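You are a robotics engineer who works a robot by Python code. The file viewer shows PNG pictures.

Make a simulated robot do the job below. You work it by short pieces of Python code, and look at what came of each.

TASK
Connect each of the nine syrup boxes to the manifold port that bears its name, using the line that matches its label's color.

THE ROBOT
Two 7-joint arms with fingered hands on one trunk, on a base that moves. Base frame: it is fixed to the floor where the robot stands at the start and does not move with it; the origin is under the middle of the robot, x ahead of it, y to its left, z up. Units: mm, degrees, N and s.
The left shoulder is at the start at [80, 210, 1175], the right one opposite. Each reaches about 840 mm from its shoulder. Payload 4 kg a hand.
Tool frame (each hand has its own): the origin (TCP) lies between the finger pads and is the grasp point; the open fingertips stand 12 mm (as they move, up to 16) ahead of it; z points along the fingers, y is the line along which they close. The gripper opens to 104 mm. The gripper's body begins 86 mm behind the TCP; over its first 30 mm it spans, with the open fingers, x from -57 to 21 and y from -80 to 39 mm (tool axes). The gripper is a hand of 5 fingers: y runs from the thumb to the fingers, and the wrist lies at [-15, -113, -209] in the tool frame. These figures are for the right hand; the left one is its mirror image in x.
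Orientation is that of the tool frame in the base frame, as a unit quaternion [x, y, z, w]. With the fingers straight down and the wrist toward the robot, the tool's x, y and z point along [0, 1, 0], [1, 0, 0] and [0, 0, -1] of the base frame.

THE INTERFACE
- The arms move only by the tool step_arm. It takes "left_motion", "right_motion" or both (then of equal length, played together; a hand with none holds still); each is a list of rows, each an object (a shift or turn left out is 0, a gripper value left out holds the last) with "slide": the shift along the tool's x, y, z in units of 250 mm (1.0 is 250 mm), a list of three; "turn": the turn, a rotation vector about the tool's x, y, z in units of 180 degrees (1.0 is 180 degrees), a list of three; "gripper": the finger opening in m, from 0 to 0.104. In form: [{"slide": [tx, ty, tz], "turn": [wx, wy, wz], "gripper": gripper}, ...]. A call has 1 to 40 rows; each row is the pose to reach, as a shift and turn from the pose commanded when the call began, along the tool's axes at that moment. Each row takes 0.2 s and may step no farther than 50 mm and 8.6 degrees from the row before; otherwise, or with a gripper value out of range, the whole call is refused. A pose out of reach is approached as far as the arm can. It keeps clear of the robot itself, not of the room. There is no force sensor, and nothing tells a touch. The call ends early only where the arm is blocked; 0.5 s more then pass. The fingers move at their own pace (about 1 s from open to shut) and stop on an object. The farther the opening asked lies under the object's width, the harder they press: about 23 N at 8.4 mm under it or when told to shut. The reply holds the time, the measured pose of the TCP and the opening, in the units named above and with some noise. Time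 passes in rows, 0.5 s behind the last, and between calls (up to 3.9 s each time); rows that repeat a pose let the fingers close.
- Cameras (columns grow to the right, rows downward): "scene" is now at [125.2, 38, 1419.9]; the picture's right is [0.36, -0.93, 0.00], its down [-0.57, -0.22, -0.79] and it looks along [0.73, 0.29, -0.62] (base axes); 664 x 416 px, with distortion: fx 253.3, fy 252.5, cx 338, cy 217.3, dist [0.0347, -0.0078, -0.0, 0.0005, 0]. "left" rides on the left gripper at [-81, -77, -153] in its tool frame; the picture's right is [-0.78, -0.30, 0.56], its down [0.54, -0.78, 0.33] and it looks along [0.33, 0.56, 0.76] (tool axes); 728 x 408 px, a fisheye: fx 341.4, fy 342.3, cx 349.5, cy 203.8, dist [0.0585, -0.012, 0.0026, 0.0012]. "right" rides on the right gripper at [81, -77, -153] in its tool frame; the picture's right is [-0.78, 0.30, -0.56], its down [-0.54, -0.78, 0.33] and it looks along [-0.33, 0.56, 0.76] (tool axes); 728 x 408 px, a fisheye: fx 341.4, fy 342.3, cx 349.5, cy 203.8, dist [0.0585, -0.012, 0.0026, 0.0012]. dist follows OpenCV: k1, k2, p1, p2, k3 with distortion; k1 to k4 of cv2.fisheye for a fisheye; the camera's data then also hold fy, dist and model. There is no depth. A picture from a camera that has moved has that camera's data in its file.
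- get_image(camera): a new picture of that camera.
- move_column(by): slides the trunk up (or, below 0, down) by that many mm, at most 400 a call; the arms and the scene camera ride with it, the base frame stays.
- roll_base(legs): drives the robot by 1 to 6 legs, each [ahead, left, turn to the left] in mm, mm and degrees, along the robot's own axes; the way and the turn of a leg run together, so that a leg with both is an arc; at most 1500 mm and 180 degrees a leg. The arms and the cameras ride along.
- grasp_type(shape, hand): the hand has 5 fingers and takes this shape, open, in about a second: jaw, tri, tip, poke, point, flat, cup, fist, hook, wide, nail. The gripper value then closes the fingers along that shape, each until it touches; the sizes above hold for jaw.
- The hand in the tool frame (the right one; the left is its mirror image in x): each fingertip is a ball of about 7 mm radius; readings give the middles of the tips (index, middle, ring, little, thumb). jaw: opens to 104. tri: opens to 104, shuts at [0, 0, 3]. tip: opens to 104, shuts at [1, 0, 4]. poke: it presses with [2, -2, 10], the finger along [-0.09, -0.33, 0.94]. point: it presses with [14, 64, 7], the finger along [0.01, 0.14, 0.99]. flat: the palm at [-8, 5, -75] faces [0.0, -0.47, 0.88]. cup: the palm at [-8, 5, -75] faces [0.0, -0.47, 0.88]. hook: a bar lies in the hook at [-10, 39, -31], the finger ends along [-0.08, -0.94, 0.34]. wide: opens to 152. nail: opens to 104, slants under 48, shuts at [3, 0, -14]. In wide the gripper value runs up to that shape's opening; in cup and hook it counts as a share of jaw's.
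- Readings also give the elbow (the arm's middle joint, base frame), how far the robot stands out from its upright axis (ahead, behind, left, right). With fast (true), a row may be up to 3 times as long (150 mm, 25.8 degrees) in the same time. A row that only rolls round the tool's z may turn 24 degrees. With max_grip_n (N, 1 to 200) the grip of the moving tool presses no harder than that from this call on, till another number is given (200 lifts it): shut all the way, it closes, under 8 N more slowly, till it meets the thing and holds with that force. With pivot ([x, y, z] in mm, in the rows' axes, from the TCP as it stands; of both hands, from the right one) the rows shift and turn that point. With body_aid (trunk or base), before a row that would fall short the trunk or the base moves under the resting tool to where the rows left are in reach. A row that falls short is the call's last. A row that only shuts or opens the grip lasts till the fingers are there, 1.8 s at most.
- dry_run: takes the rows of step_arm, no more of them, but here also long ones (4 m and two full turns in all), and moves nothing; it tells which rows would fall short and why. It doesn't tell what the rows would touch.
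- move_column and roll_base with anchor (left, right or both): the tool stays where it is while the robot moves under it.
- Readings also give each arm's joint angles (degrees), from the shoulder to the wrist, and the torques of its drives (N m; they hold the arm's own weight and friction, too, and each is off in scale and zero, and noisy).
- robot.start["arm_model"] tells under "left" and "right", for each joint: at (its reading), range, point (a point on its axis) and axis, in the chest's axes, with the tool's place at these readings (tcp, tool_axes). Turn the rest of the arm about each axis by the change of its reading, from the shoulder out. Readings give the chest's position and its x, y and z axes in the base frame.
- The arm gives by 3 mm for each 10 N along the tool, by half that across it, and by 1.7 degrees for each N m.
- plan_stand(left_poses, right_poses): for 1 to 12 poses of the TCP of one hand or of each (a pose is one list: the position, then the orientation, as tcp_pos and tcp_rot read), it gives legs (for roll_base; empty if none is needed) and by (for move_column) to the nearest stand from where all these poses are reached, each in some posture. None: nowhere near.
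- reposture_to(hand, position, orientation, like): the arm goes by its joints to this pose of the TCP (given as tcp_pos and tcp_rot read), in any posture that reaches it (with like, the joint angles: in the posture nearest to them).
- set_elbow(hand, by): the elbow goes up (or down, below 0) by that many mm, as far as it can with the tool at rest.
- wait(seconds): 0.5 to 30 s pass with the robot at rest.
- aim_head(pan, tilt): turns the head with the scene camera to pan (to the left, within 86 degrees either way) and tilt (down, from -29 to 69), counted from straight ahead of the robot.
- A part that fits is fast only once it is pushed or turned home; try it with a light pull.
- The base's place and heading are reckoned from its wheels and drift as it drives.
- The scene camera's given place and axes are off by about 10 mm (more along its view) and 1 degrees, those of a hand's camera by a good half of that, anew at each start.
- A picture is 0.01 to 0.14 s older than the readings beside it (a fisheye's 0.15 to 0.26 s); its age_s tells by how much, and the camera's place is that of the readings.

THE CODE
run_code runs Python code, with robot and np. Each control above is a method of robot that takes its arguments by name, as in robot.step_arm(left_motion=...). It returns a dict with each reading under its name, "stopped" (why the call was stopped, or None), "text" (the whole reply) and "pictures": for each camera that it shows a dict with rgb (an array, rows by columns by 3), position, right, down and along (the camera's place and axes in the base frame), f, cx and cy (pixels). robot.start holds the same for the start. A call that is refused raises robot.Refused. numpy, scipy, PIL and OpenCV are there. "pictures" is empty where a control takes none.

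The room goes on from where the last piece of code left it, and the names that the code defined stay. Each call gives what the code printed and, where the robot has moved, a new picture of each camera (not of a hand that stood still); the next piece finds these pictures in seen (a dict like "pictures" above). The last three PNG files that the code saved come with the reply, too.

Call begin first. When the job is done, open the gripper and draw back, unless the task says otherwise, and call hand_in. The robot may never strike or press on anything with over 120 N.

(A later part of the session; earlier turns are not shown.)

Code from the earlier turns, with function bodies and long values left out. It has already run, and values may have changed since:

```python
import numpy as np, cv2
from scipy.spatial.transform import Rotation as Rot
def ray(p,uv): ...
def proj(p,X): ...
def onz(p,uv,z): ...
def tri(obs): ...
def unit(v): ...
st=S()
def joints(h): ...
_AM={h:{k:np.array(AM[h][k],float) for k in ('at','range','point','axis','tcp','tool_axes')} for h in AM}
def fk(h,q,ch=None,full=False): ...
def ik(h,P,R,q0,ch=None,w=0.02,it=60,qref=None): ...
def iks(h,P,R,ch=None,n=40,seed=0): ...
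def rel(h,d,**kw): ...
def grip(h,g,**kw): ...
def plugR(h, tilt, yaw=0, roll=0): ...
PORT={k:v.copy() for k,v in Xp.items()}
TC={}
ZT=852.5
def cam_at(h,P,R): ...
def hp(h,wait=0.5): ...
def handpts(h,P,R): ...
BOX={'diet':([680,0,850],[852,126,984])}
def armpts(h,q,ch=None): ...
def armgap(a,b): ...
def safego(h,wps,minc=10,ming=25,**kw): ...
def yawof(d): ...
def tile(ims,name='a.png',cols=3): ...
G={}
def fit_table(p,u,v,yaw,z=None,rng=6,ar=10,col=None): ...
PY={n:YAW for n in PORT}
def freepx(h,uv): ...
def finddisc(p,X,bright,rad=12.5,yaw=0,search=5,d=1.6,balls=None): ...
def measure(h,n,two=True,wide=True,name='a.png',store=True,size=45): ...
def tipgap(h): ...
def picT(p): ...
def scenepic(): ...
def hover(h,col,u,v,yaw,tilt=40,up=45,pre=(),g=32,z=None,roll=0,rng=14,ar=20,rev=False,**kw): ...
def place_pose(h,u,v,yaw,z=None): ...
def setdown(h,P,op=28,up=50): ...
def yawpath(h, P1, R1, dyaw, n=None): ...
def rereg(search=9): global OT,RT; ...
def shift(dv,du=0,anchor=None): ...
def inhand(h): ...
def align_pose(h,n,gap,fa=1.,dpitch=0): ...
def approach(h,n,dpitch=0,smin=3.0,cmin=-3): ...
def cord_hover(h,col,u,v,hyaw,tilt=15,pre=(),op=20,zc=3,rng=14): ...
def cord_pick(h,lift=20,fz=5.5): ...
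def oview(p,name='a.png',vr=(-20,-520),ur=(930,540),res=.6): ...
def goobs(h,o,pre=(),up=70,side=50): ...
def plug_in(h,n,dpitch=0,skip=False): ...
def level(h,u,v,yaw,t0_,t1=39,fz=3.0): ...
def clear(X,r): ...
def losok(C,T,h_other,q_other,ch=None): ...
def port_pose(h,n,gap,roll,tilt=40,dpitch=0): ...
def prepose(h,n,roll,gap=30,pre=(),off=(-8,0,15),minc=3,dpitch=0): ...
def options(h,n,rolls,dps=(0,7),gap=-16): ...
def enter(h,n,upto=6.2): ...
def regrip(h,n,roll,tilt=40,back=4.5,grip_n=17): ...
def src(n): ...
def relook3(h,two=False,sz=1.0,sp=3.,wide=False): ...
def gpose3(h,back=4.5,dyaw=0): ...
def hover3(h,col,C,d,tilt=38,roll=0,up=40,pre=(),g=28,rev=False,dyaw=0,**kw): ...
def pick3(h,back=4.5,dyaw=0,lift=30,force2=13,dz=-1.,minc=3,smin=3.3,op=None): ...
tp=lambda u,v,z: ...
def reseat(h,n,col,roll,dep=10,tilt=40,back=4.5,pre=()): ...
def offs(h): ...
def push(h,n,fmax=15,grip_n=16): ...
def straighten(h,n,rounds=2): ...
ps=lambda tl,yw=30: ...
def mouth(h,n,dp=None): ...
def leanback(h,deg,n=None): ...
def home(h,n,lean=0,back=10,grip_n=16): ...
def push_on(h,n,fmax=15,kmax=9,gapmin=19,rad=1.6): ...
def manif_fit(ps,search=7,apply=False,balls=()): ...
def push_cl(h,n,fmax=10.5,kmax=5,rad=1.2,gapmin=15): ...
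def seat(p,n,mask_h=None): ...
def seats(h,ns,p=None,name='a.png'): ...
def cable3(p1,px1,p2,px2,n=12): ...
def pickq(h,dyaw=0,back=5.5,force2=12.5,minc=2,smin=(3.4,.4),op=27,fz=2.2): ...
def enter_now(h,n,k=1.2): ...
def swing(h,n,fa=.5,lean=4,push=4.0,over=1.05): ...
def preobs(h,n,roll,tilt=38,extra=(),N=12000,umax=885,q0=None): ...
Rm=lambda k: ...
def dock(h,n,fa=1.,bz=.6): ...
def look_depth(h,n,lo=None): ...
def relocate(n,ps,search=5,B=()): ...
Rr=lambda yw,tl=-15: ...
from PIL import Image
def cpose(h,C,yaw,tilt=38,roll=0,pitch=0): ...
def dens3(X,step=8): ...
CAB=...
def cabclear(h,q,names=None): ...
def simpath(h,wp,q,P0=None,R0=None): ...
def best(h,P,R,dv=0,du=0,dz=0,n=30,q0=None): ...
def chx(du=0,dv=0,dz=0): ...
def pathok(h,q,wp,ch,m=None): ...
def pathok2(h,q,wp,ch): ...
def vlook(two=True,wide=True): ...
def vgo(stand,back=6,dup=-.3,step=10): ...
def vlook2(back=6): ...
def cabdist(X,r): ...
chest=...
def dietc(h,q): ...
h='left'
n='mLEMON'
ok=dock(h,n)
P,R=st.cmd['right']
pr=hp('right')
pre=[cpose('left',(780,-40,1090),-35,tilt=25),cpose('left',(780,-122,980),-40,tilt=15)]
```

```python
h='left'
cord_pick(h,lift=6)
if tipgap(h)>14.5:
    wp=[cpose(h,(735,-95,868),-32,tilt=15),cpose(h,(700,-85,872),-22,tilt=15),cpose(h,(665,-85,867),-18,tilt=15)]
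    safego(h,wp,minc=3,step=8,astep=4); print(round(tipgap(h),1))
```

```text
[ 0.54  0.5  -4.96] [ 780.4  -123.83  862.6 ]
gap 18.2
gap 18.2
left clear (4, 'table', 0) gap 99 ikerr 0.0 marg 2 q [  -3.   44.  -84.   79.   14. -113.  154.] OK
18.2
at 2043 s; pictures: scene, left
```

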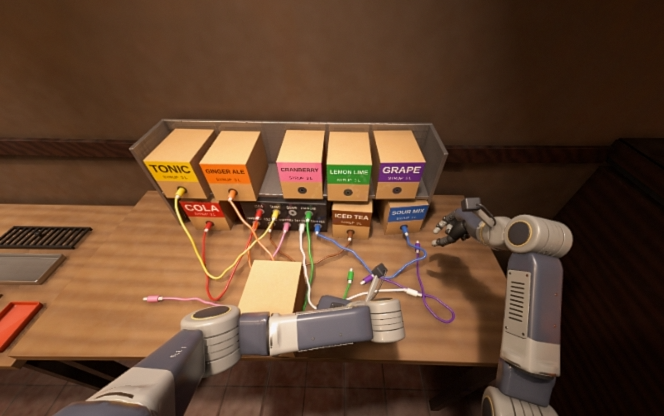

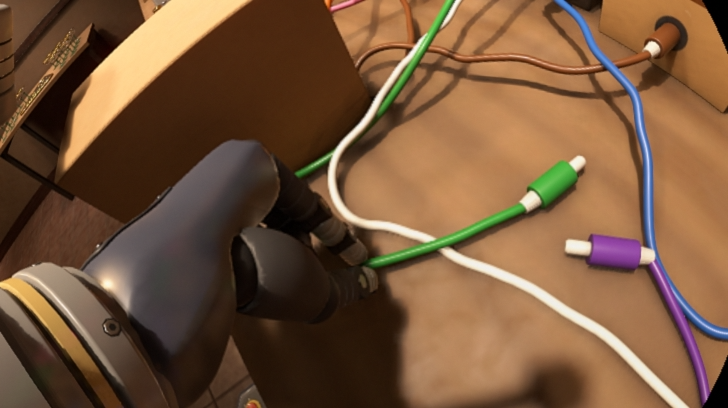

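```python
rel(h,[-5,0,-3]); grip(h,10); grip(h,20); rel(h,[0,0,40],step=12)
safego(h,[cpose(h,(740,-115,925),-18,tilt=28)],minc=5,g=27)
pl=hp(h); oview(pl,'a.png',vr=(20,-300),ur=(900,640),res=.35)
```

```text
left clear (42, 'diet', 2) gap 107 ikerr 0.0 marg 2 q [  -6.   61.  -93.   75.   25. -106.  165.] OK
at 2050 s; pictures: scene, left, a.png
```

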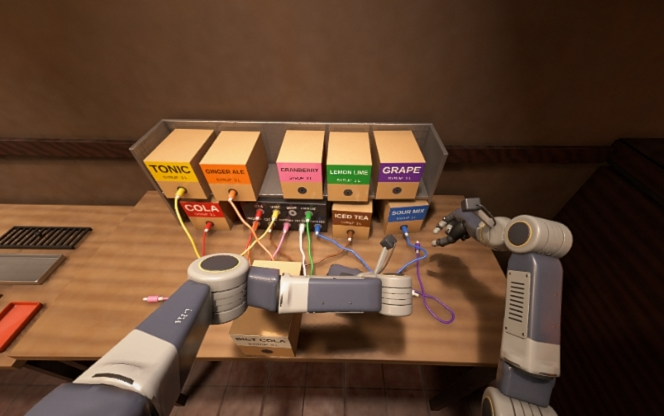

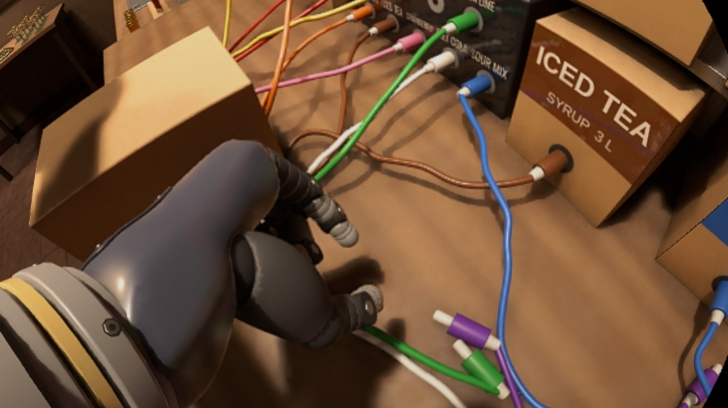

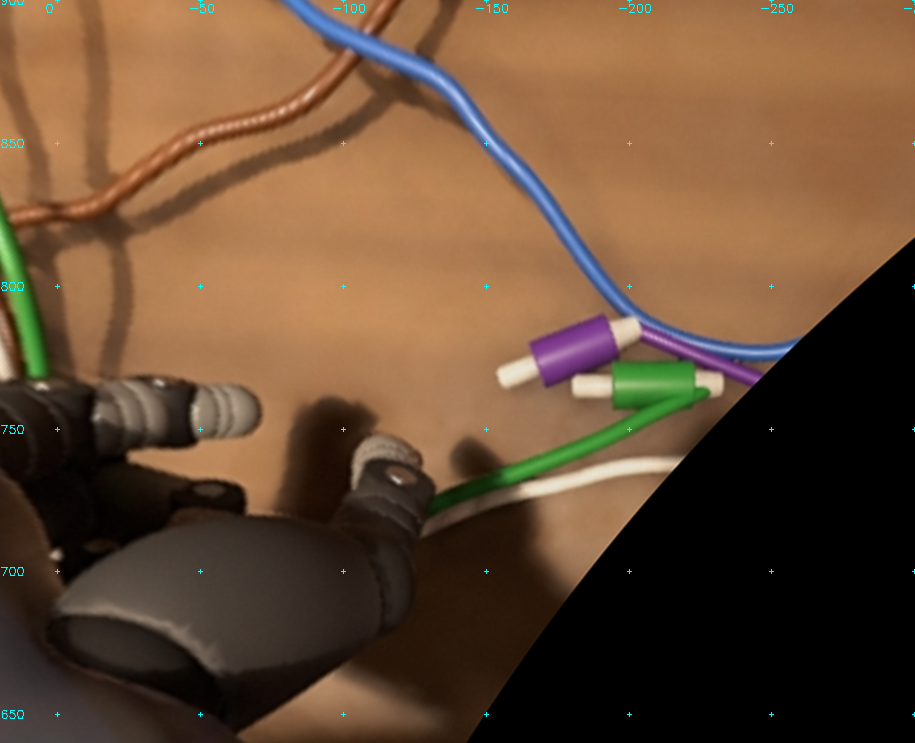

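```python
safego(h,[cpose(h,(700,-70,1000),-50,tilt=28)],minc=10)
pl=hp(h); pr=hp('right',0); oview(pl,'a.png',vr=(20,-400),ur=(880,560),res=.4); Image.fromarray(pr['rgb'][200:408,0:400]).resize((1400,728),Image.LANCZOS).save('r.png')
```

```text
left clear (21, 'diet', 5) gap 120 ikerr 0.0 marg 9 q [  21.   71. -105.  113.   23.  -96.  145.] OK
at 2052 s; pictures: scene, left, a.png, r.png
```

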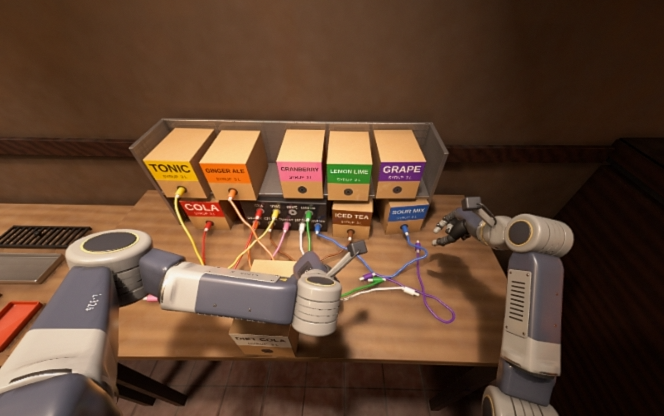

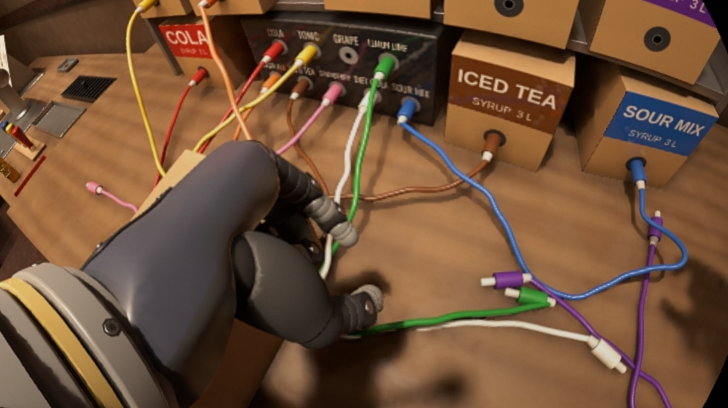

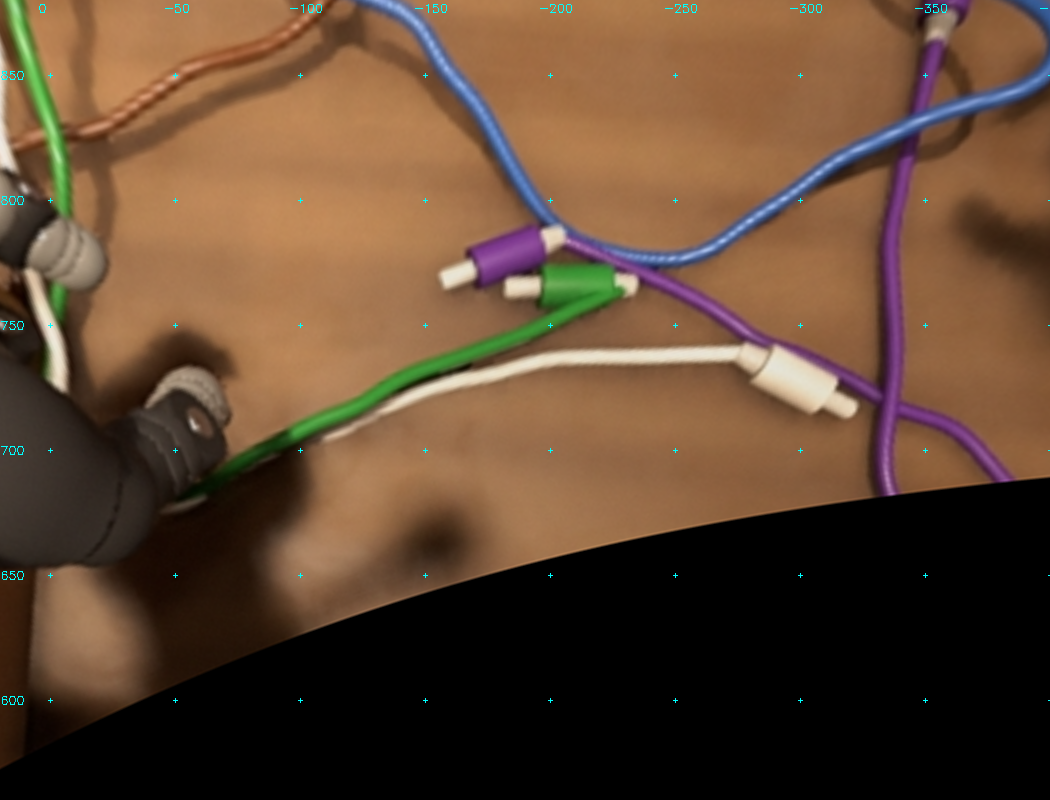

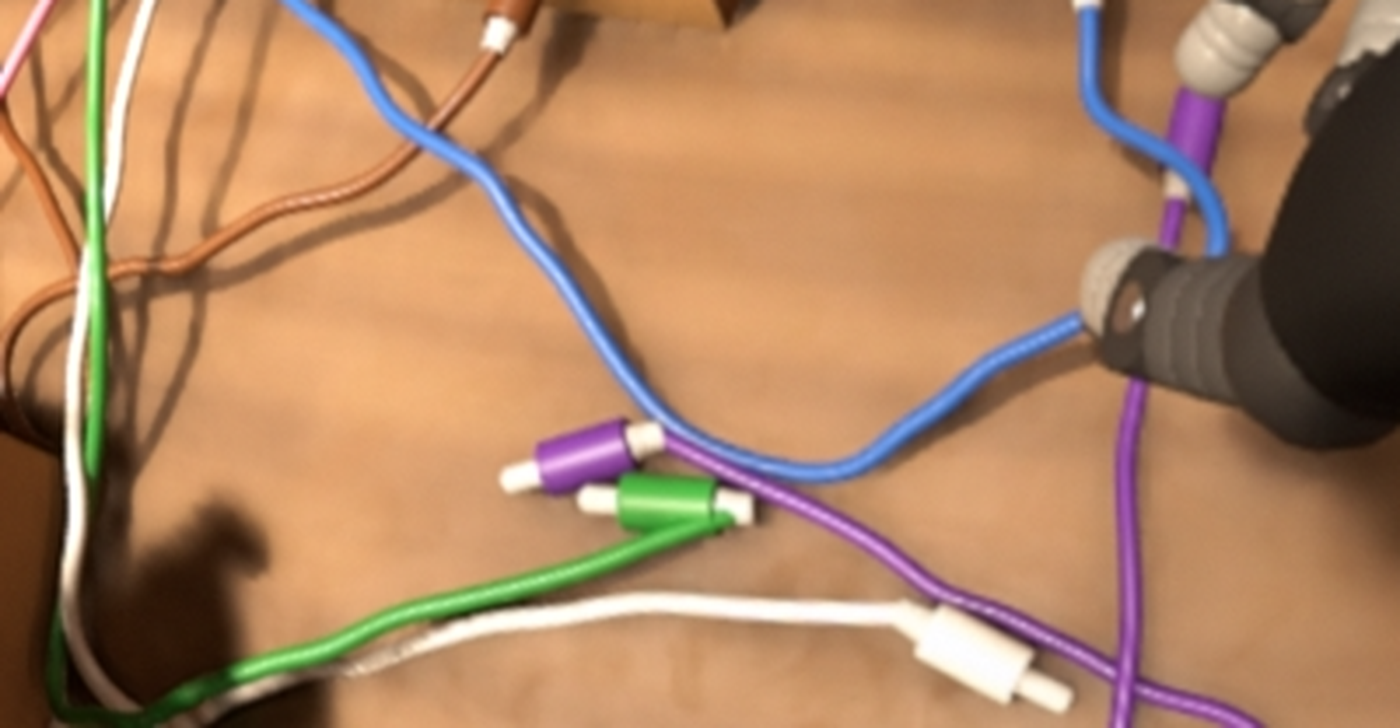

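```python
gr=np.array([(200,690),(320,650),(400,618),(500,592),(600,563),(670,538),(730,518)])/3.5+[0,200]
Image.fromarray(pl['rgb'][250:360,340:580]).resize((1440,660),Image.LANCZOS).save('l.png')
gl=np.array([(365,333),(400,325),(440,319),(470,315),(500,313),(525,308),(550,305)])
print(cable3(pr,gr,pl,gl,12).round(1)); print(pl['position'],pr['position'])
```

```text
[[ 693.6  -96.1  904.7    0. ]
 [ 700.6 -107.6  900.1    0. ]
 [ 707.5 -119.7  896.3    0. ]
 [ 714.3 -137.1  901.2    0. ]
 [ 719.4 -173.2  938.7    0. ]
 [ 724.8 -180.   929.8    0. ]
 [ 730.4 -185.   916.1    0. ]
 [ 736.3 -191.5  904.     0. ]
 [ 741.4 -202.7  900.9    0. ]
 [ 746.6 -214.9  900.8    0.6]
 [ 754.4 -220.8  883.5    1.5]
 [ 762.7 -227.4  864.2    2.2]]
[ 636.28 -116.62 1178.67] [ 707.38 -329.28 1194.58]
at 2052 s; pictures: l.png
```

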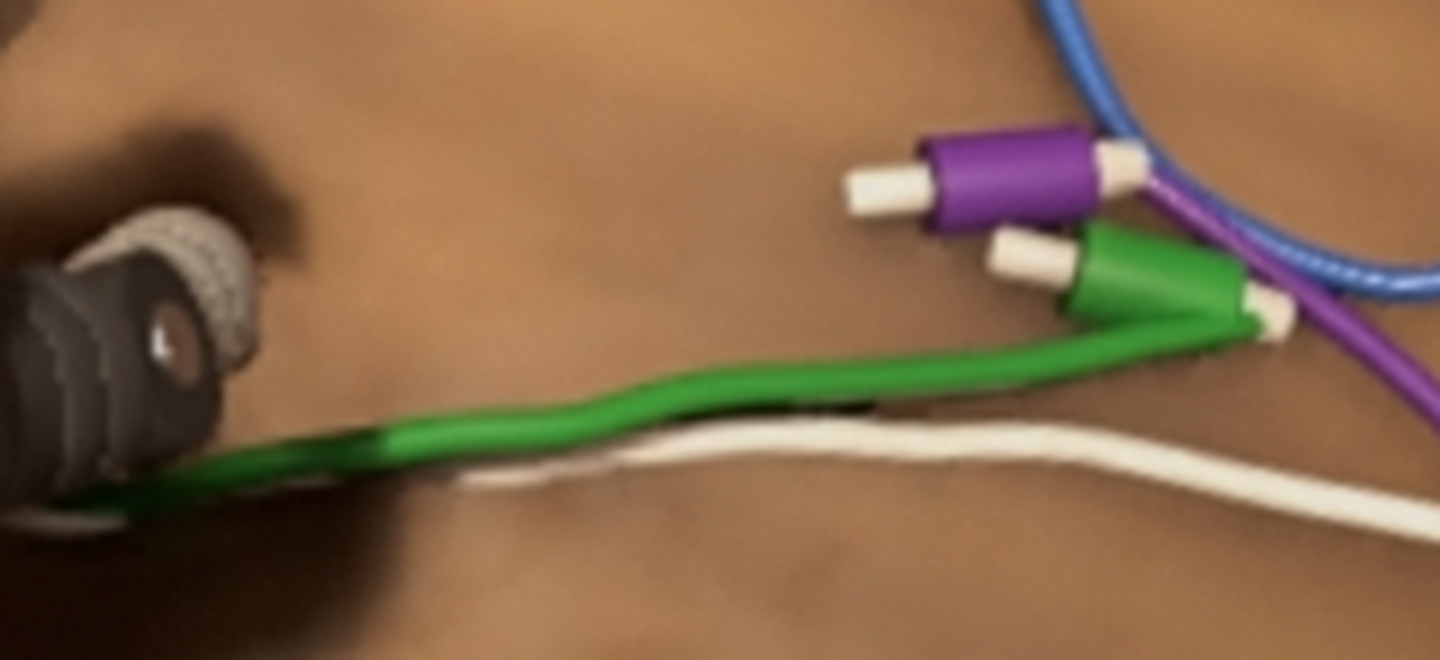

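```python
print(src('relocate')); print(src('reg'))
C,y,s_=fit_table(pl,728,-298,-120,None,10,20,'white'); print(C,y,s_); W2=(C,y)
h='left'
for du,dv,dz in ((0,0,0),(-60,-60,0),(-120,-100,-60),(-150,0,0),(-150,100,0)):
    ch=chx(du,dv,dz); s=f'{du,dv,dz}'
    P,R=cpose(h,C,y,tilt=36); q,e=ik(h,P,R,joints(h),ch); print(s,'pick',q.round(),round(e,1),clear(*[x[7:] for x in armpts(h,q,ch)]))
    P,R=cpose(h,(535,68,884),-2,tilt=36); o=[(round(m_),q_.round(),el.round()) for m_,q_,el in iks(h,P,R,ch,n=14) if q_[5]<0 and q_[6]>60][:2]; print('   ins',o)
```

```text
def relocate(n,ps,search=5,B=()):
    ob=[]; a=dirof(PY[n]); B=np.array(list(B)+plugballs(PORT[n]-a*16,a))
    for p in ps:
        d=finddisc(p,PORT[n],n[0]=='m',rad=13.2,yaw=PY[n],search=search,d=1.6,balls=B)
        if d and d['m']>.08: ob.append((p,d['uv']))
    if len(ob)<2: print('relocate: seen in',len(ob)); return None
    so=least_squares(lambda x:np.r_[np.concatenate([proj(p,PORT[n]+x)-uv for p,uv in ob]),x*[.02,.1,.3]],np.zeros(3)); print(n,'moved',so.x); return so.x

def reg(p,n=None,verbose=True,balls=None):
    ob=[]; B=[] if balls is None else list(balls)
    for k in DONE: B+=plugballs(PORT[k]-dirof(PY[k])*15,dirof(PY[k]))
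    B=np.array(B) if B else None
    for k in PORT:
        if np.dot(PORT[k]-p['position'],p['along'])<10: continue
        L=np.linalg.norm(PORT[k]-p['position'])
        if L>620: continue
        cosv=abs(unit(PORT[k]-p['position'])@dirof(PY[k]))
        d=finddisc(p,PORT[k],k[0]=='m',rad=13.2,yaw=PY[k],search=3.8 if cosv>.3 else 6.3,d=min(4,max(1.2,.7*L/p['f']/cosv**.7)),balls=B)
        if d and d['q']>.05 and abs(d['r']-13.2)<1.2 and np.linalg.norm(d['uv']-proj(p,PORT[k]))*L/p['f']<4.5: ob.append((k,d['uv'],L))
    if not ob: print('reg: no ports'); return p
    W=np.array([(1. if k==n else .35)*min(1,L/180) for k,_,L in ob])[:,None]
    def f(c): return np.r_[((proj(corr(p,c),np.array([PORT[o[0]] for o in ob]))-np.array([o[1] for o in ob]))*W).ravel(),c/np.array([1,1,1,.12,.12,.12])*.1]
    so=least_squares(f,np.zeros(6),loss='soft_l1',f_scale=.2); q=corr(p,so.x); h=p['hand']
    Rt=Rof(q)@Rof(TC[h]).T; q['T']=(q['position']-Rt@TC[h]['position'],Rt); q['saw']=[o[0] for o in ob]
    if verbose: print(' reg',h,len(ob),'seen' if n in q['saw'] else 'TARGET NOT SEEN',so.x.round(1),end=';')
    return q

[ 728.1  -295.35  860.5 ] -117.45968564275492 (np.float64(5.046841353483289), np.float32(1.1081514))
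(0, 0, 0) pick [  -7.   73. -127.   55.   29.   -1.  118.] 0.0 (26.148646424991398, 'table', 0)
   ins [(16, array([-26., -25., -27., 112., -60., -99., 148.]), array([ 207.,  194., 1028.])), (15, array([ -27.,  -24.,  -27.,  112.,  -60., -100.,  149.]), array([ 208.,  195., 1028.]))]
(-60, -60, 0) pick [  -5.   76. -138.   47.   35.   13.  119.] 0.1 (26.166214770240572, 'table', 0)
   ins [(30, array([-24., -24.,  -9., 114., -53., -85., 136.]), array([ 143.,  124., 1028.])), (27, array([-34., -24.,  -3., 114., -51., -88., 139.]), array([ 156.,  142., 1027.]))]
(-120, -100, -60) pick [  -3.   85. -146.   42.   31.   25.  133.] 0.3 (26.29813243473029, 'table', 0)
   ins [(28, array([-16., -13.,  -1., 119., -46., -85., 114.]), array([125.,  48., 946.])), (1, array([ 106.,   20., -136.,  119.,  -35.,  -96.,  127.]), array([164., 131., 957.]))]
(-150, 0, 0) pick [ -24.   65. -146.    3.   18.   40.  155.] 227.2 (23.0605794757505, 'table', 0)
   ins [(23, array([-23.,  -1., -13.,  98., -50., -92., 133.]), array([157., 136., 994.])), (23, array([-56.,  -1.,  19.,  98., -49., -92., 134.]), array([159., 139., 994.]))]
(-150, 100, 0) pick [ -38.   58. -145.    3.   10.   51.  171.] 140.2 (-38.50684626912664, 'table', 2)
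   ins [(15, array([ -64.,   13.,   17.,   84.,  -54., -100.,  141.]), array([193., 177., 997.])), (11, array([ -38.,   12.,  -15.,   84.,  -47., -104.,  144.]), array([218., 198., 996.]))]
at 2052 s; pictures: none, as the robot has not moved
```

```python
PORT['DIET']=np.array([567.,69,883.5]); PY['DIET']=-3.
h='left'; n='DIET'
wpw=[cpose(h,(720,-280,900),-117,tilt=36),cpose(h,(660,-220,1000),-105,tilt=36),cpose(h,(600,-130,1080),-70,tilt=36,roll=-10),cpose(h,(530,-40,1090),-20,tilt=36,roll=-20),cpose(h,(480,40,1000),-3,tilt=36,roll=-25),cpose(h,(490,70,900),-3,tilt=36,roll=-25),cpose(h,(545,70,884),-3,tilt=36,roll=-25)]
for du,dv in ((0,0),(-50,-40)):
    ch=chx(du,dv); P,R=cpose(h,W2[0],W2[1],tilt=36); q,e=ik(h,P,R,joints(h),ch); print(du,dv,q.round())
    for w in wpw:
        q,we,wm,wc,wel=pathok2(h,q,[w],ch); print('   ',w[0].round(),q.round(),round(we,1),round(wm),round(wc[0]),wc[1:],round(wel))
```

```text
0 0 [  -7.   73. -127.   55.   29.   -1.  118.]
    [ 721. -278.  903.] [  -2.   79. -126.   67.   31.   -6.  118.] 0.0 20 19 ('table', 0) 422
    [ 661. -218. 1003.] [  17.   83. -113.  104.   27.  -38.  120.] 0.0 24 59 ('table', 0) 444
    [ 600. -128. 1083.] [ 21.  81. -96. 131.  37. -89. 146.] 0.0 16 109 ('diet', 5) 480
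    [ 528.  -38. 1093.] [   8.   71.  -90.  139.   39. -114.  171.] 62.8 1 99 ('diet', 5) 445
    [ 478.   41. 1003.] [   8.   63.  -93.  142.   32. -114.  171.] 52.8 1 1000000000 () 430
    [488.  71. 903.] [  12.   55. -101.  143.   21. -114.  171.] 21.9 1 1000000000 () 421
    [543.  71. 887.] [  71.   41. -146.  135.  -15. -101.  171.] 33.5 1 23 ('diet', 0) 420
-50 -40 [  -7.   76. -137.   48.   36.   11.  119.]
    [ 721. -278.  903.] [  -1.   83. -135.   60.   36.    6.  119.] 0.0 11 19 ('table', 0) 426
    [ 661. -218. 1003.] [  22.   90. -118.   98.   33.  -24.  117.] 0.0 16 59 ('table', 0) 448
    [ 600. -128. 1083.] [  35.   92. -100.  128.   43.  -70.  141.] 0.0 19 109 ('diet', 5) 491
    [ 528.  -38. 1093.] [  24.   70.  -88.  141.   41. -114.  171.] 66.0 1 98 ('diet', 5) 472
    [ 478.   41. 1003.] [  27.   63.  -93.  144.   34. -114.  171.] 29.6 1 1000000000 () 464
    [488.  71. 903.] [  84.   49. -146.  138.  -13.  -94.  171.] 40.9 1 49 ('diet', 0) 456
    [543.  71. 887.] [  91.   46. -145.  123.   -8.  -83.  171.] 0.4 1 12 ('table', 0) 441
at 2052 s; pictures: none, as the robot has not moved
```

```python
ch=chx(0,0); P,R=cpose(h,W2[0],W2[1],tilt=36); q,e=ik(h,P,R,joints(h),ch)
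wpa=[cpose(h,(725,-280,900),-117,tilt=36),cpose(h,(715,-220,1000),-100,tilt=36),cpose(h,(710,-130,1080),-70,tilt=36,roll=-10)]
q,we,wm,wc,wel=pathok2(h,q,wpa,ch); print(q.round(),we,wm,wc); qa=q
for du,dv,dz in ((-170,0,0),(-170,0,60),(-170,60,0),(-230,0,0)):
  for roll in (-20,-35):
    ch=chx(du,dv,dz); q=qa; print(du,dv,dz,roll)
    wpb=[cpose(h,(560,-30,1080),-35,tilt=36,roll=roll),cpose(h,(520,40,1030),-5,tilt=36,roll=roll),cpose(h,(490,70,900),-3,tilt=36,roll=roll),cpose(h,(545,70,884),-3,tilt=36,roll=roll)]
    for w in wpb:
        q,we,wm,wc,wel=pathok2(h,q,[w],ch); print('   ',q.round(),round(we,1),round(wm),round(wc[0]),round(wel))
```

```text
[ 26.  92. -99. 113.  47. -65. 135.] 0.00021482297439562962 19.57055028658236 (19.346081509303303, 'table', 0)
-170 0 0 -20
    [ 35.  85. -92. 116.  49. -86. 156.] 0.0 16 79 495
    [  37.   59.  -91.  121.   26. -114.  171.] 5.8 1 48 465
    [  60.   42. -120.  114.    0.  -96.  171.] 0.7 1 43 430
    [  54.   39. -108.  103.    2.  -90.  164.] 0.0 5 12 417
-170 0 0 -35
    [ 43.  82. -88. 113.  61. -76. 148.] 0.0 24 73 496
    [ 50.  59. -92. 125.  34. -99. 171.] 5.1 1 45 476
    [  74.   46. -123.  117.   10.  -79.  171.] 0.3 1 43 447
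    [  66.   43. -111.  106.   13.  -75.  163.] 0.0 5 8 431
-170 0 60 -20
    [  36.   77. -100.  114.   38.  -82.  157.] 0.0 15 79 495
    [  42.   51. -102.  116.   15. -106.  171.] 2.4 1 49 450
    [  66.   36. -126.  104.   -7.  -87.  171.] 1.1 1 44 408
    [  58.   32. -111.   93.   -6.  -81.  163.] 0.0 5 12 388
-170 0 60 -35
    [ 44.  74. -97. 111.  51. -71. 149.] 0.0 23 73 496
    [  56.   53. -104.  120.   23.  -90.  171.] 2.3 1 45 463
    [  78.   41. -130.  107.    3.  -69.  171.] 0.3 1 43 427
    [  69.   36. -116.   96.    6.  -66.  162.] 0.0 5 8 407
-170 60 0 -20
    [ 22.  85. -91. 109.  49. -90. 161.] 0.0 11 79 484
    [  21.   55.  -84.  114.   22. -114.  171.] 41.5 1 49 433
    [  44.   33. -109.  108.   -4. -103.  171.] 0.8 1 38 388
    [ 38.  33. -97.  98.  -2. -96. 165.] 0.0 4 12 382
-170 60 0 -35
    [ 30.  81. -87. 108.  58. -80. 156.] 0.0 16 73 493
    [  33.   49.  -82.  120.   25. -109.  171.] 7.7 1 45 431
    [  62.   35. -117.  114.    3.  -88.  171.] 0.6 1 43 402
    [  54.   33. -102.  103.    5.  -82.  164.] 0.0 5 8 387
-230 0 0 -20
    [ 33.  86. -92. 103.  52. -79. 148.] 0.0 24 79 495
    [  34.   70.  -92.  110.   35. -104.  171.] 5.7 1 49 486
    [  49.   49. -109.  104.   10.  -91.  171.] 0.9 1 44 448
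    [  42.   48. -100.   92.   11.  -85.  165.] 0.0 4 12 439
-230 0 0 -35
    [ 39.  83. -87. 100.  64. -72. 140.] 0.0 32 73 496
    [ 45.  69. -91. 112.  42. -89. 171.] 3.9 1 45 495
    [  61.   51. -112.  107.   19.  -75.  171.] 0.3 1 43 461
    [  53.   49. -102.   95.   22.  -71.  164.] 0.0 5 8 450
at 2052 s; pictures: none, as the robot has not moved
```

```python
safego('left',[cpose('left',(760,100,1120),-60,tilt=30)],minc=20)
shift(-40,du=-170)
h='left'; ql=None
P,R=cpose(h,(535,70,884),-3,tilt=36,roll=-30); ql,e=ik(h,P,R,np.array([60,42,-111,104,10,-78,163.])); print(ql.round(),e)
def obs_search(hh,T,qo,box,N=15000,mincl=25,ming=45,extra=None,seed=1):
    oth='left' if hh=='right' else 'right'; sg=1 if hh=='right' else -1
    B=armpts(oth,qo); rng=np.random.default_rng(seed); cands=[]; Po,Ro=fk(oth,qo); d0=unit(T-cam_at(oth,Po,Ro)['position'])
    for _ in range(N):
        R=plugR(hh,rng.uniform(10,110),sg*rng.uniform(0,150),sg*rng.uniform(-50,70))
        Cc=np.array([rng.uniform(*b) for b in box]); P=Cc-R@TC[hh]['position']
        if not freepx(hh,proj(TC[hh],R.T@(T-P))): continue
        Hh=handpts(hh,P,R)
        if clear(*Hh)[0]<mincl or armgap(Hh,B)<ming or cabdist(*Hh)<22: continue
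        dd=unit(T-Cc); cands.append((np.linalg.norm(T-Cc)/np.hypot(dd[0],dd[1])**.5/np.linalg.norm(np.cross(dd,d0)),P,R,Cc))
    cands.sort(key=lambda c:c[0]); out=[]; m=_AM[hh]; q0=joints(hh)
    for c in cands[:250]:
        if not losok(c[3],T,oth,qo): continue
        q,e=ik(hh,c[1],c[2],q0,qref=q0,it=40)
        if e>1: continue
        A=armpts(hh,q); cl=clear(*A); gp=armgap(A,B); marg=np.minimum(q-m['range'][:,0],m['range'][:,1]-q).min()
        if cl[0]<22 or gp<ming or marg<12 or abs(q[5])<12: continue
        out.append((c[0]+np.abs(q-q0).sum()*.2,c[1],c[2],q,c[3],cl,gp))
    out.sort(key=lambda o:o[0])
    for o in out[:5]: print(round(o[0]),'P',o[1].round(),'cam',o[4].round(),'q',o[3].round(),round(o[5][0]),o[5][1],round(o[6]))
    return out
CAB['white']=dens3([(690,-10,858),(600,-50,865),(520,-70,860),(465,-20,860),(470,50,875),(520,69,884)])
out=obs_search('right',PORT['DIET']+[-20,0,0],ql,((380,490),(-220,-80),(900,1050)))
```

```text
left clear (30, 'diet', 5) gap 186 ikerr 0.0 marg 22 q [ 65.  92. -91. 118.  52. -61. 105.] OK
rereg [0, 16, 11] [-1.76 -1.06  0.1 ] res 0.35
chest [  78.86 -118.62 1296.8 ]
[  71.   45. -116.  108.   10.  -76.  163.] 0.06653850740989303
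219 P [467.   0. 763.] cam [473. -82. 925.] q [ -2.  10. -36.  62.  46. -37.  44.] 32 table 106
235 P [424.  49. 806.] cam [464. -90. 916.] q [ -1.   4. -42.  69.  53. -37.  86.] 78 table 67
241 P [469.  12. 768.] cam [448. -93. 916.] q [  1.   5. -40.  61.  58. -22.  37.] 40 table 107
246 P [483.   9. 778.] cam [ 461. -103.  920.] q [  1.   5. -40.  62.  55. -20.  49.] 33 table 95
248 P [416.  24. 782.] cam [439. -93. 919.] q [  9.  -1. -47.  70.  45. -35.  68.] 93 table 105
at 2056 s; pictures: scene, right, left
```

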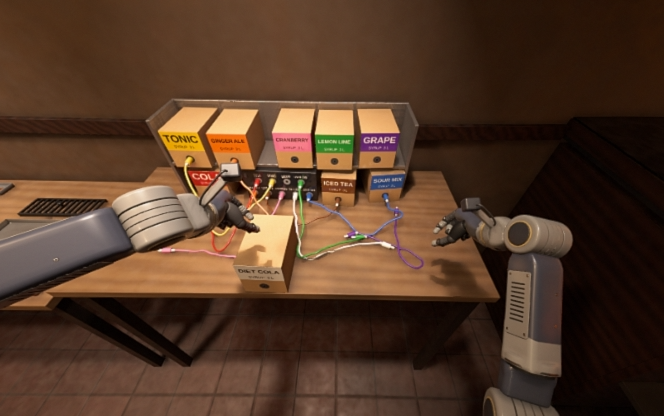

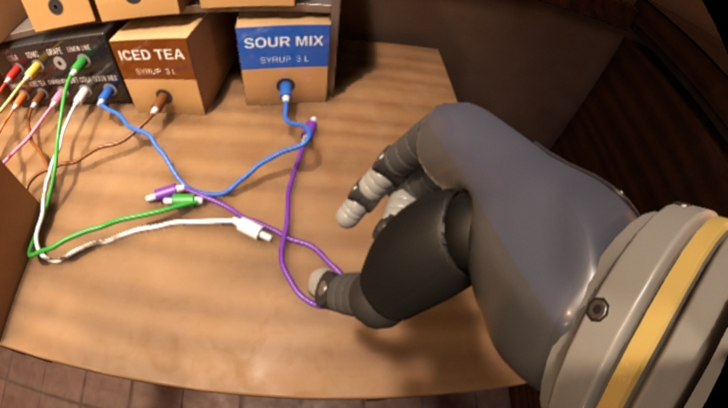

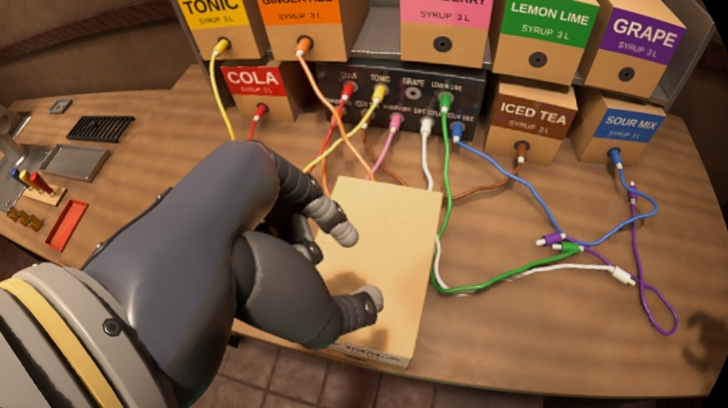

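```python
o=out[0]; Pdo,Rdo=o[1]+[-12,-35,0],o[2]
wpo_=[cpose('right',(470,-280,980),70,tilt=30),(Pdo+[-10,-150,40],Rdo),(Pdo,Rdo)]
safego('right',wpo_,minc=20,g=0)
wpb=[cpose(h,(560,-30,1080),-35,tilt=36,roll=-30),cpose(h,(515,40,1030),-8,tilt=36,roll=-30),cpose(h,(490,70,900),-3,tilt=36,roll=-30),cpose(h,(510,70,884),-3,tilt=36,roll=-30)]
safego('left',wpb,minc=15); print(joints(h).round())
pl=hp('left'); pr=hp('right',0)
ob=[]
for p_ in (pl,pr):
    d=finddisc(p_,PORT['DIET'],False,rad=13.2,yaw=PY['DIET'],search=14,d=1.6); print(d and {k:d[k] for k in ('uv','r','q')})
    if d: ob.append((p_,d['uv']))
print(tri(ob))
```

```text
right clear (37, 'table', 3) gap 232 ikerr 0.0 marg 18 q [ 16.   5. -46.  67.  46. -42.  37.] OK
left clear (34, 'table', 0) gap 125 ikerr 0.3 marg 1 q [  73.   49. -123.  112.    9.  -76.  170.] OK
[  86.   36. -122.  112.    2.  -78.  154.]
{'uv': array([443.94, 221.08]), 'r': np.float64(13.216348192405954), 'q': np.float64(0.3786192967908872)}
{'uv': array([67.19,  5.89]), 'r': np.float64(12.865588359206019), 'q': np.float64(0.3967440682430411)}
(array([569.11,  77.25, 884.97]), [[0.5, 0.0], [-0.0, 0.5]])
at 2066 s; pictures: scene, right, left
```

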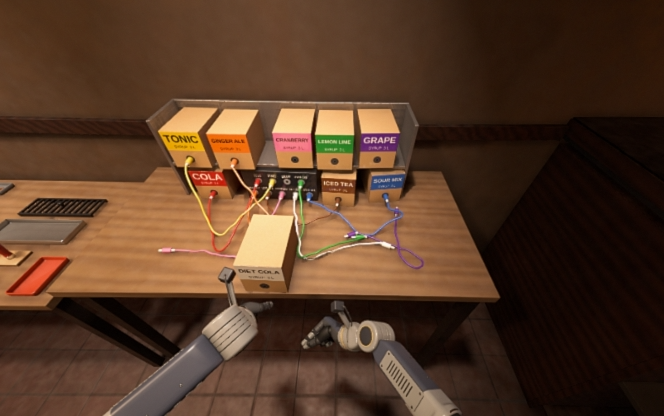

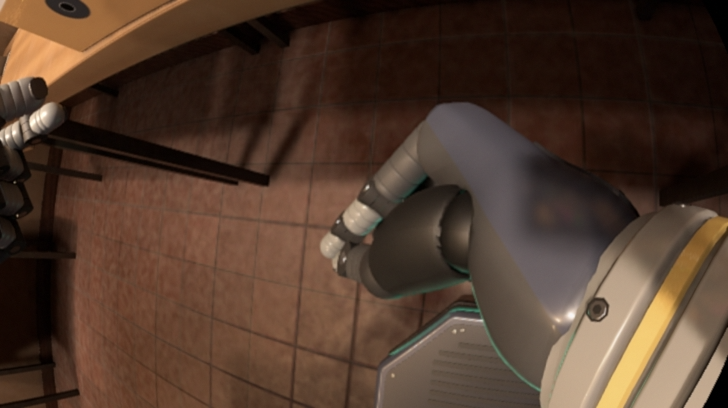

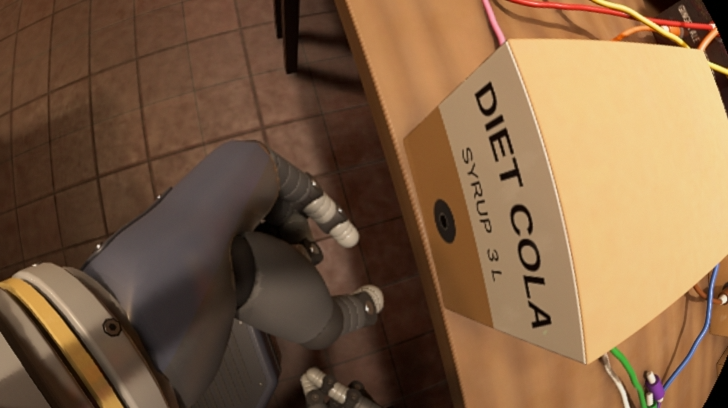

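```python
PORT['DIET']=tri(ob)[0]
a1,a2=onz(pl,(508.5,39.5),984.5),onz(pl,(586,364),984.5); b1,b2=onz(pl,(404,137),ZT+.5),onz(pl,(443,307),ZT+.5); print(a1,a2,yawof(a1-a2)-90,b1,b2,yawof(b1-b2)-90, onz(pl,(700,49),984.5))
def aim(hh,P,R,T,px):
    c=cam_at(hh,P,R); d1=unit(ray(c,px)); d2=unit(T-c['position']); Q=Rot.align_vectors([d2],[d1])[0].as_matrix(); return c['position']+Q@(P-c['position']),Q@R
P,R=aim('right',Pdo+[0,-10,0],Rdo,PORT['DIET']+[-15,0,0],(150,110)); print(P,clear(*handpts('right',P,R)),cabdist(*handpts('right',P,R)))
for dz in (0,-25):
  for px in ((150,110),(120,70),(200,50),(90,140)):
    P,R=aim('right',Pdo+[0,-10,dz],Rdo,PORT['DIET']+[-15,0,0],px); q,e=ik('right',P,R,joints('right')); print(dz,px,P.round(),q.round(),round(clear(*handpts('right',P,R))[0]),round(cabdist(*handpts('right',P,R))),round(armgap(armpts('right',q),armpts('left',joints('left')))))
```

```text
[574.46 138.5  984.5 ] [564.12  16.09 984.5 ] -4.827982261082113 [575.27 140.2  853.  ] [563.03  17.43 853.  ] -5.696780822092919 [753.88 125.47 984.5 ]
[484.93  -4.33 793.03] (11.014610171185286, 'table', 3) 23.544480445473745
0 (150, 110) [485.  -4. 793.] [ 12.   7. -45.  59.  85. -29.   7.] 11 24 101
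0 (120, 70) [469. -18. 780.] [ 15.   6. -45.  62.  68. -36.  18.] 25 37 119
0 (200, 50) [462.   5. 800.] [ 10.  11. -45.  54.  93. -40.  -4.] 20 20 95
0 (90, 140) [492. -24. 778.] [ 14.   3. -45.  65.  59. -25.  31.] 17 34 117
-25 (150, 110) [490.   8. 782.] [  3.  11. -42.  47. 117. -30. -20.] 19 31 101
-25 (120, 70) [476.  -4. 767.] [  9.  10. -45.  51.  96. -31.  -4.] 33 43 119
-25 (200, 50) [468.  17. 789.] [  1.  16. -42.  41. 117. -42. -25.] 21 30 95
-25 (90, 140) [497.  -9. 766.] [  9.   8. -46.  54.  96. -20.   1.] 30 41 120
at 2066 s; pictures: none, as the robot has not moved
```

```python
PY['DIET']=-5.; BOX['diet']=([563,2,850],[755,141,984]); DIETch=chest()[0].copy()
Pdo,Rdo=aim('right',Pdo+[0,-10,-25],Rdo,PORT['DIET']+[-15,0,0],(120,70))
safego('right',[(Pdo,Rdo)],minc=20)
pr=hp('right'); d=finddisc(pr,PORT['DIET'],False,rad=13.2,yaw=PY['DIET'],search=8,d=1.6); X,r_=tri([ob[0],(pr,d['uv'])]); print(X,r_); PORT['DIET']=X
Image.fromarray(pr['rgb']).save('r.png')
park=cpose('right',(440,-470,960),70,tilt=30)
safego('right',[(Pdo+[-15,-200,40],Rdo),park],minc=20)
safego('left',[cpose(h,(480,60,1030),-10,tilt=36,roll=-30),cpose(h,(530,-60,1080),-60,tilt=36,roll=-15),cpose(h,(540,-200,1040),-100,tilt=36)],minc=15)
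shift(35,du=170)
im=hover(h,'white',W2[0][0],W2[0][1],W2[1],tilt=36,up=40,g=24,rng=6); tile([im])
```

```text
right clear (32, 'table', 3) gap 119 ikerr 0.3 marg 49 q [  8.  10. -44.  51.  95. -31.  -4.] OK
[568.27  77.71 884.1 ] [[-1.5, -0.2], [0.0, -1.5]]
right clear (24, 'table', 3) gap 131 ikerr 0.0 marg 22 q [ 57.   2.  -2. 113.  43. -93. -15.] OK
left clear (48, 'diet', 0) gap 276 ikerr 0.0 marg 11 q [ 32.  60. -88. 105.  40. -53.  79.] OK
rereg [11, 11, 6] [ 2.18  0.49 -0.15] res 0.35
chest [ 252.68  -90.37 1296.4 ]
left clear (40, 'table', 0) gap 179 ikerr 0.0 marg 46 q [  9.  57. -95.  69.  57. -25.  54.] OK
plug [ 729.49 -295.31  860.5 ] -117.8 score [4.53 0.96] tool-cmd [ 3.2   0.37 -1.96] [ 2.01  0.12 -2.33]
at 2087 s; pictures: scene, right, left, r.png, a.png
```

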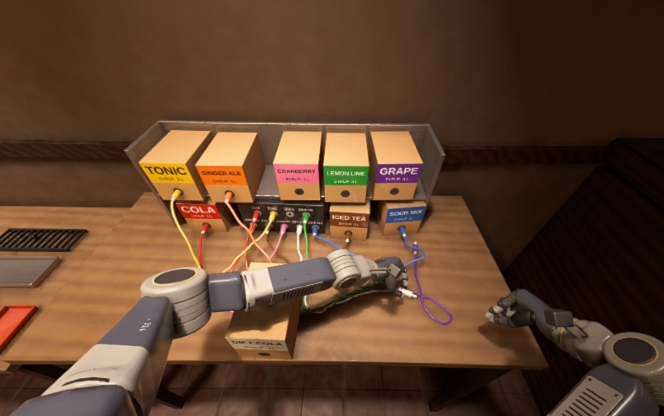

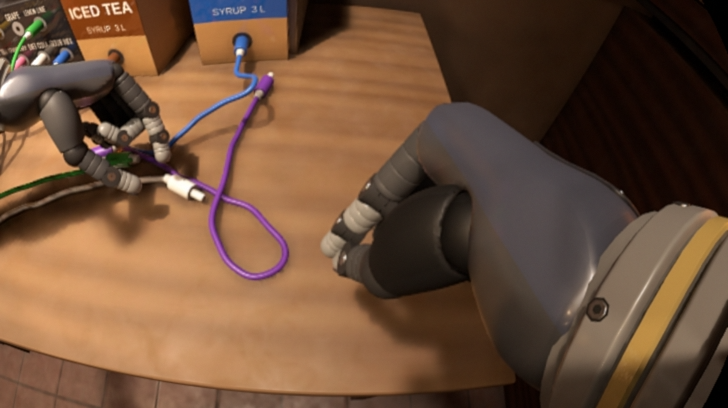

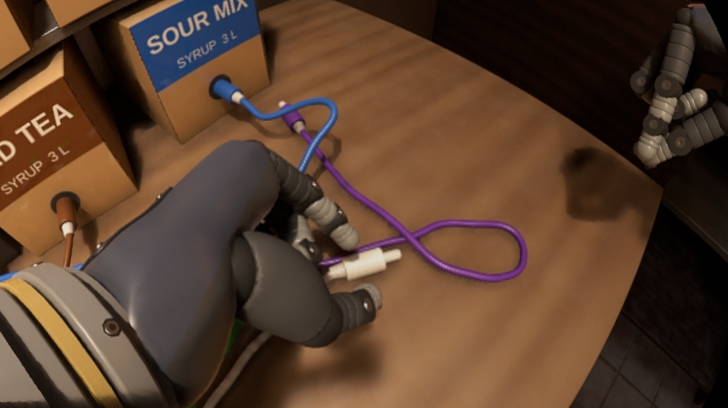

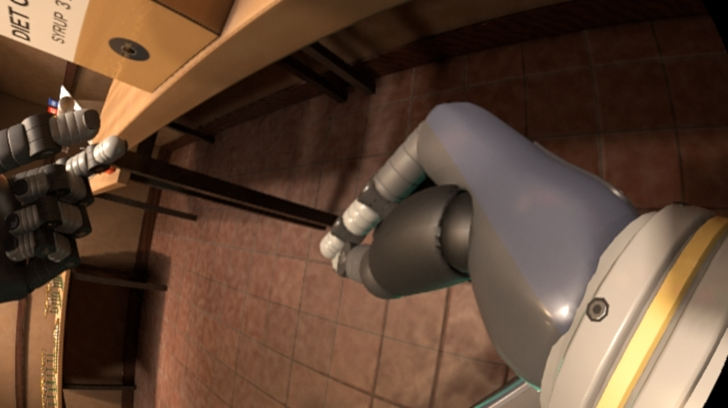

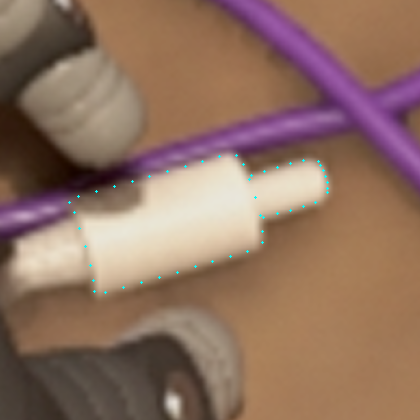

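```python
h='left'; n='DIET'; g=G[h]
ok=pickq(h,back=6,force2=11.5,op=28); print(ok)
if ok:
    rel(h,[-8,0,32],step=10); print(offs(h)); tile([inhand(h)]); print(offs(h))
```

```text
plug [ 728.62 -295.63  860.5 ] -118.1 score [4.5  0.97] tool-cmd [1.88 0.55 0.2 ] [ 1.93 -0.14 -0.7 ]
plug [ 728.64 -296.01  860.5 ] -118.0 score [4.55 1.04] tool-cmd [ 2.76 -0.96  1.18] [ 1.08 -1.93  0.67]
F [ 0.23 -0.81 -2.37] tips above axis -0.5 back 5.4 Ct [-4.7  -1.27  6.25]
gaps 29.9 {'out': -0.8, 'back': 4.9, 'skew': 4.0, 'gap': 26.6, 'mid': np.float64(-56.3)}
True
{'out': -0.8, 'back': 4.9, 'skew': 4.0, 'gap': 26.6, 'mid': np.float64(-56.3)}
in hand [-7.55 -3.29  7.74] [-0.85 -0.07  0.53] [4.91] 26.6
{'out': -0.7, 'back': 8.1, 'skew': -0.8, 'gap': 26.6, 'mid': np.float64(-56.3)}
at 2101 s; pictures: scene, left, a.png
```

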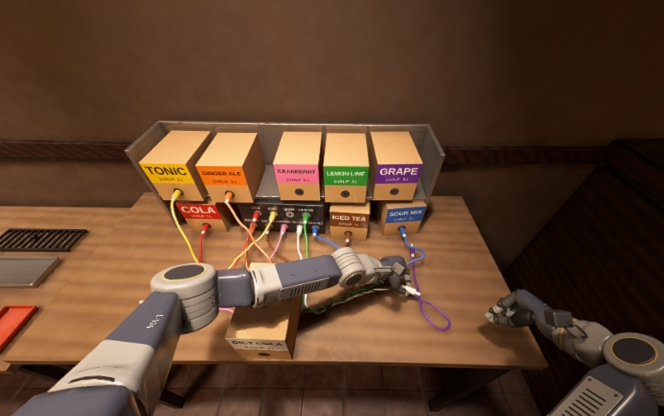

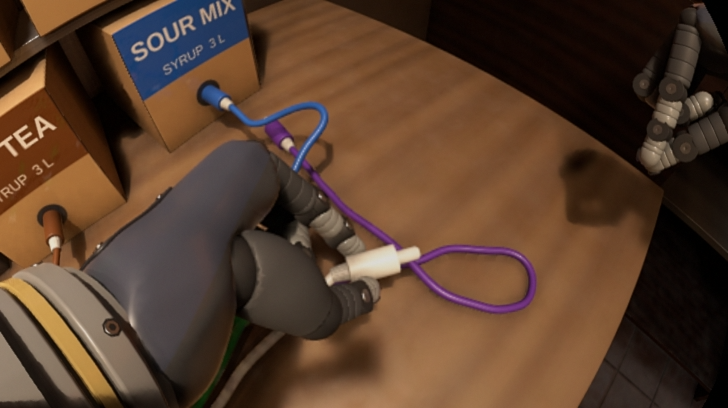

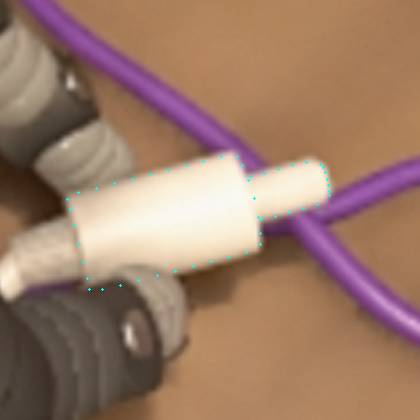

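```python
wpa=[cpose(h,(665,-285,905),-115,tilt=36),cpose(h,(660,-220,985),-100,tilt=36),cpose(h,(705,-90,1050),-72,tilt=36,roll=-10)]
ok=safego(h,wpa,minc=15,step=28,astep=7); print(offs(h))
if ok:
    shift(-55,du=-170); print(offs(h))
    wpb=[cpose(h,(522,-65,1030),-42,tilt=36,roll=-18),cpose(h,(518,10,1015),-14,tilt=36,roll=-22),cpose(h,(516,78,1005),-5,tilt=36,roll=-22)]
    ok=safego(h,wpb,minc=10,step=25,astep=7); print(offs(h))
```

```text
left clear (39, 'table', 0) gap 153 ikerr 0.0 marg 30 q [ 38.  46. -79. 117.  26. -82.  95.] OK
{'out': -0.7, 'back': 8.1, 'skew': -0.8, 'gap': 26.6, 'mid': np.float64(-58.0)}
rereg [0, 10, 2] [-2.22 -0.69  0.17] res 0.2
chest [  85.2  -140.66 1296.9 ]
{'out': -0.7, 'back': 8.1, 'skew': -0.8, 'gap': 26.6, 'mid': np.float64(-58.0)}
left clear (34, 'diet', 0) gap 291 ikerr 0.0 marg 8 q [  77.   25.  -94.  127.   -2. -103.  126.] OK
{'out': -0.7, 'back': 8.1, 'skew': -0.8, 'gap': 26.6, 'mid': np.float64(-58.0)}
at 2115 s; pictures: scene, right, left
```

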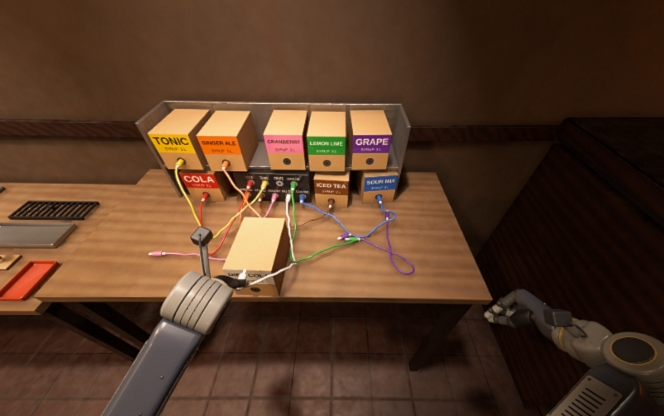

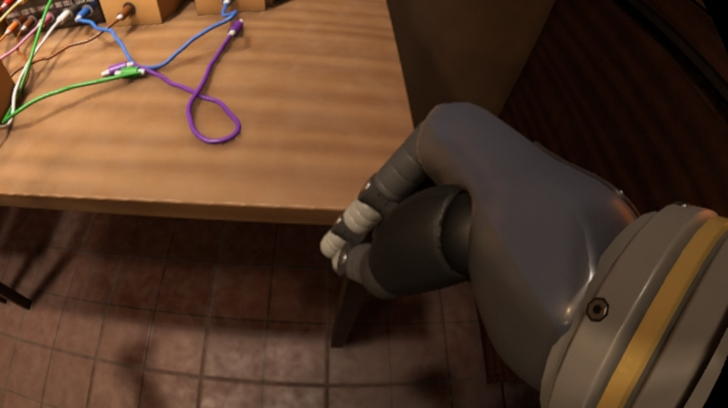

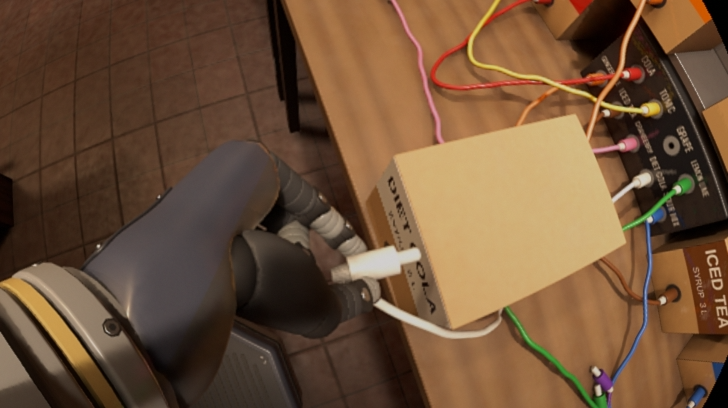

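```python
P1,R1=port_pose(h,n,20,-25,tilt=36)
ok=safego(h,[(P1+[-6,4,45],R1),(P1,R1)],minc=4,step=22,astep=7); print(offs(h))
if ok:
    safego('right',[(Pdo+[-15,-200,40],Rdo),(Pdo,Rdo)],minc=15,step=48,astep=8.4); measure(h,n)
```

```text
left clear (33, 'table', 0) gap 344 ikerr 0.0 marg 10 q [  97.   25. -117.  111.   -2.  -84.  133.] OK
{'out': -0.7, 'back': 8.1, 'skew': -0.8, 'gap': 26.6, 'mid': np.float64(-58.0)}
right clear (24, 'table', 3) gap 131 ikerr 0.0 marg 23 q [  3.  12. -45.  49. 100. -27.  -5.] OK
 reg left 1 seen [-1.  -0.7  0.4  0.  -0.1 -0. ];reg: no ports

tip-port [-19.52   1.67  -0.57] yaw/pitch -0.4 1.9 score [4.9, 4.45] Ct [-7.49 -3.54  8.83] dt [-0.86 -0.09  0.5 ] w 5.8
at 2124 s; pictures: scene, right, left, a.png
```

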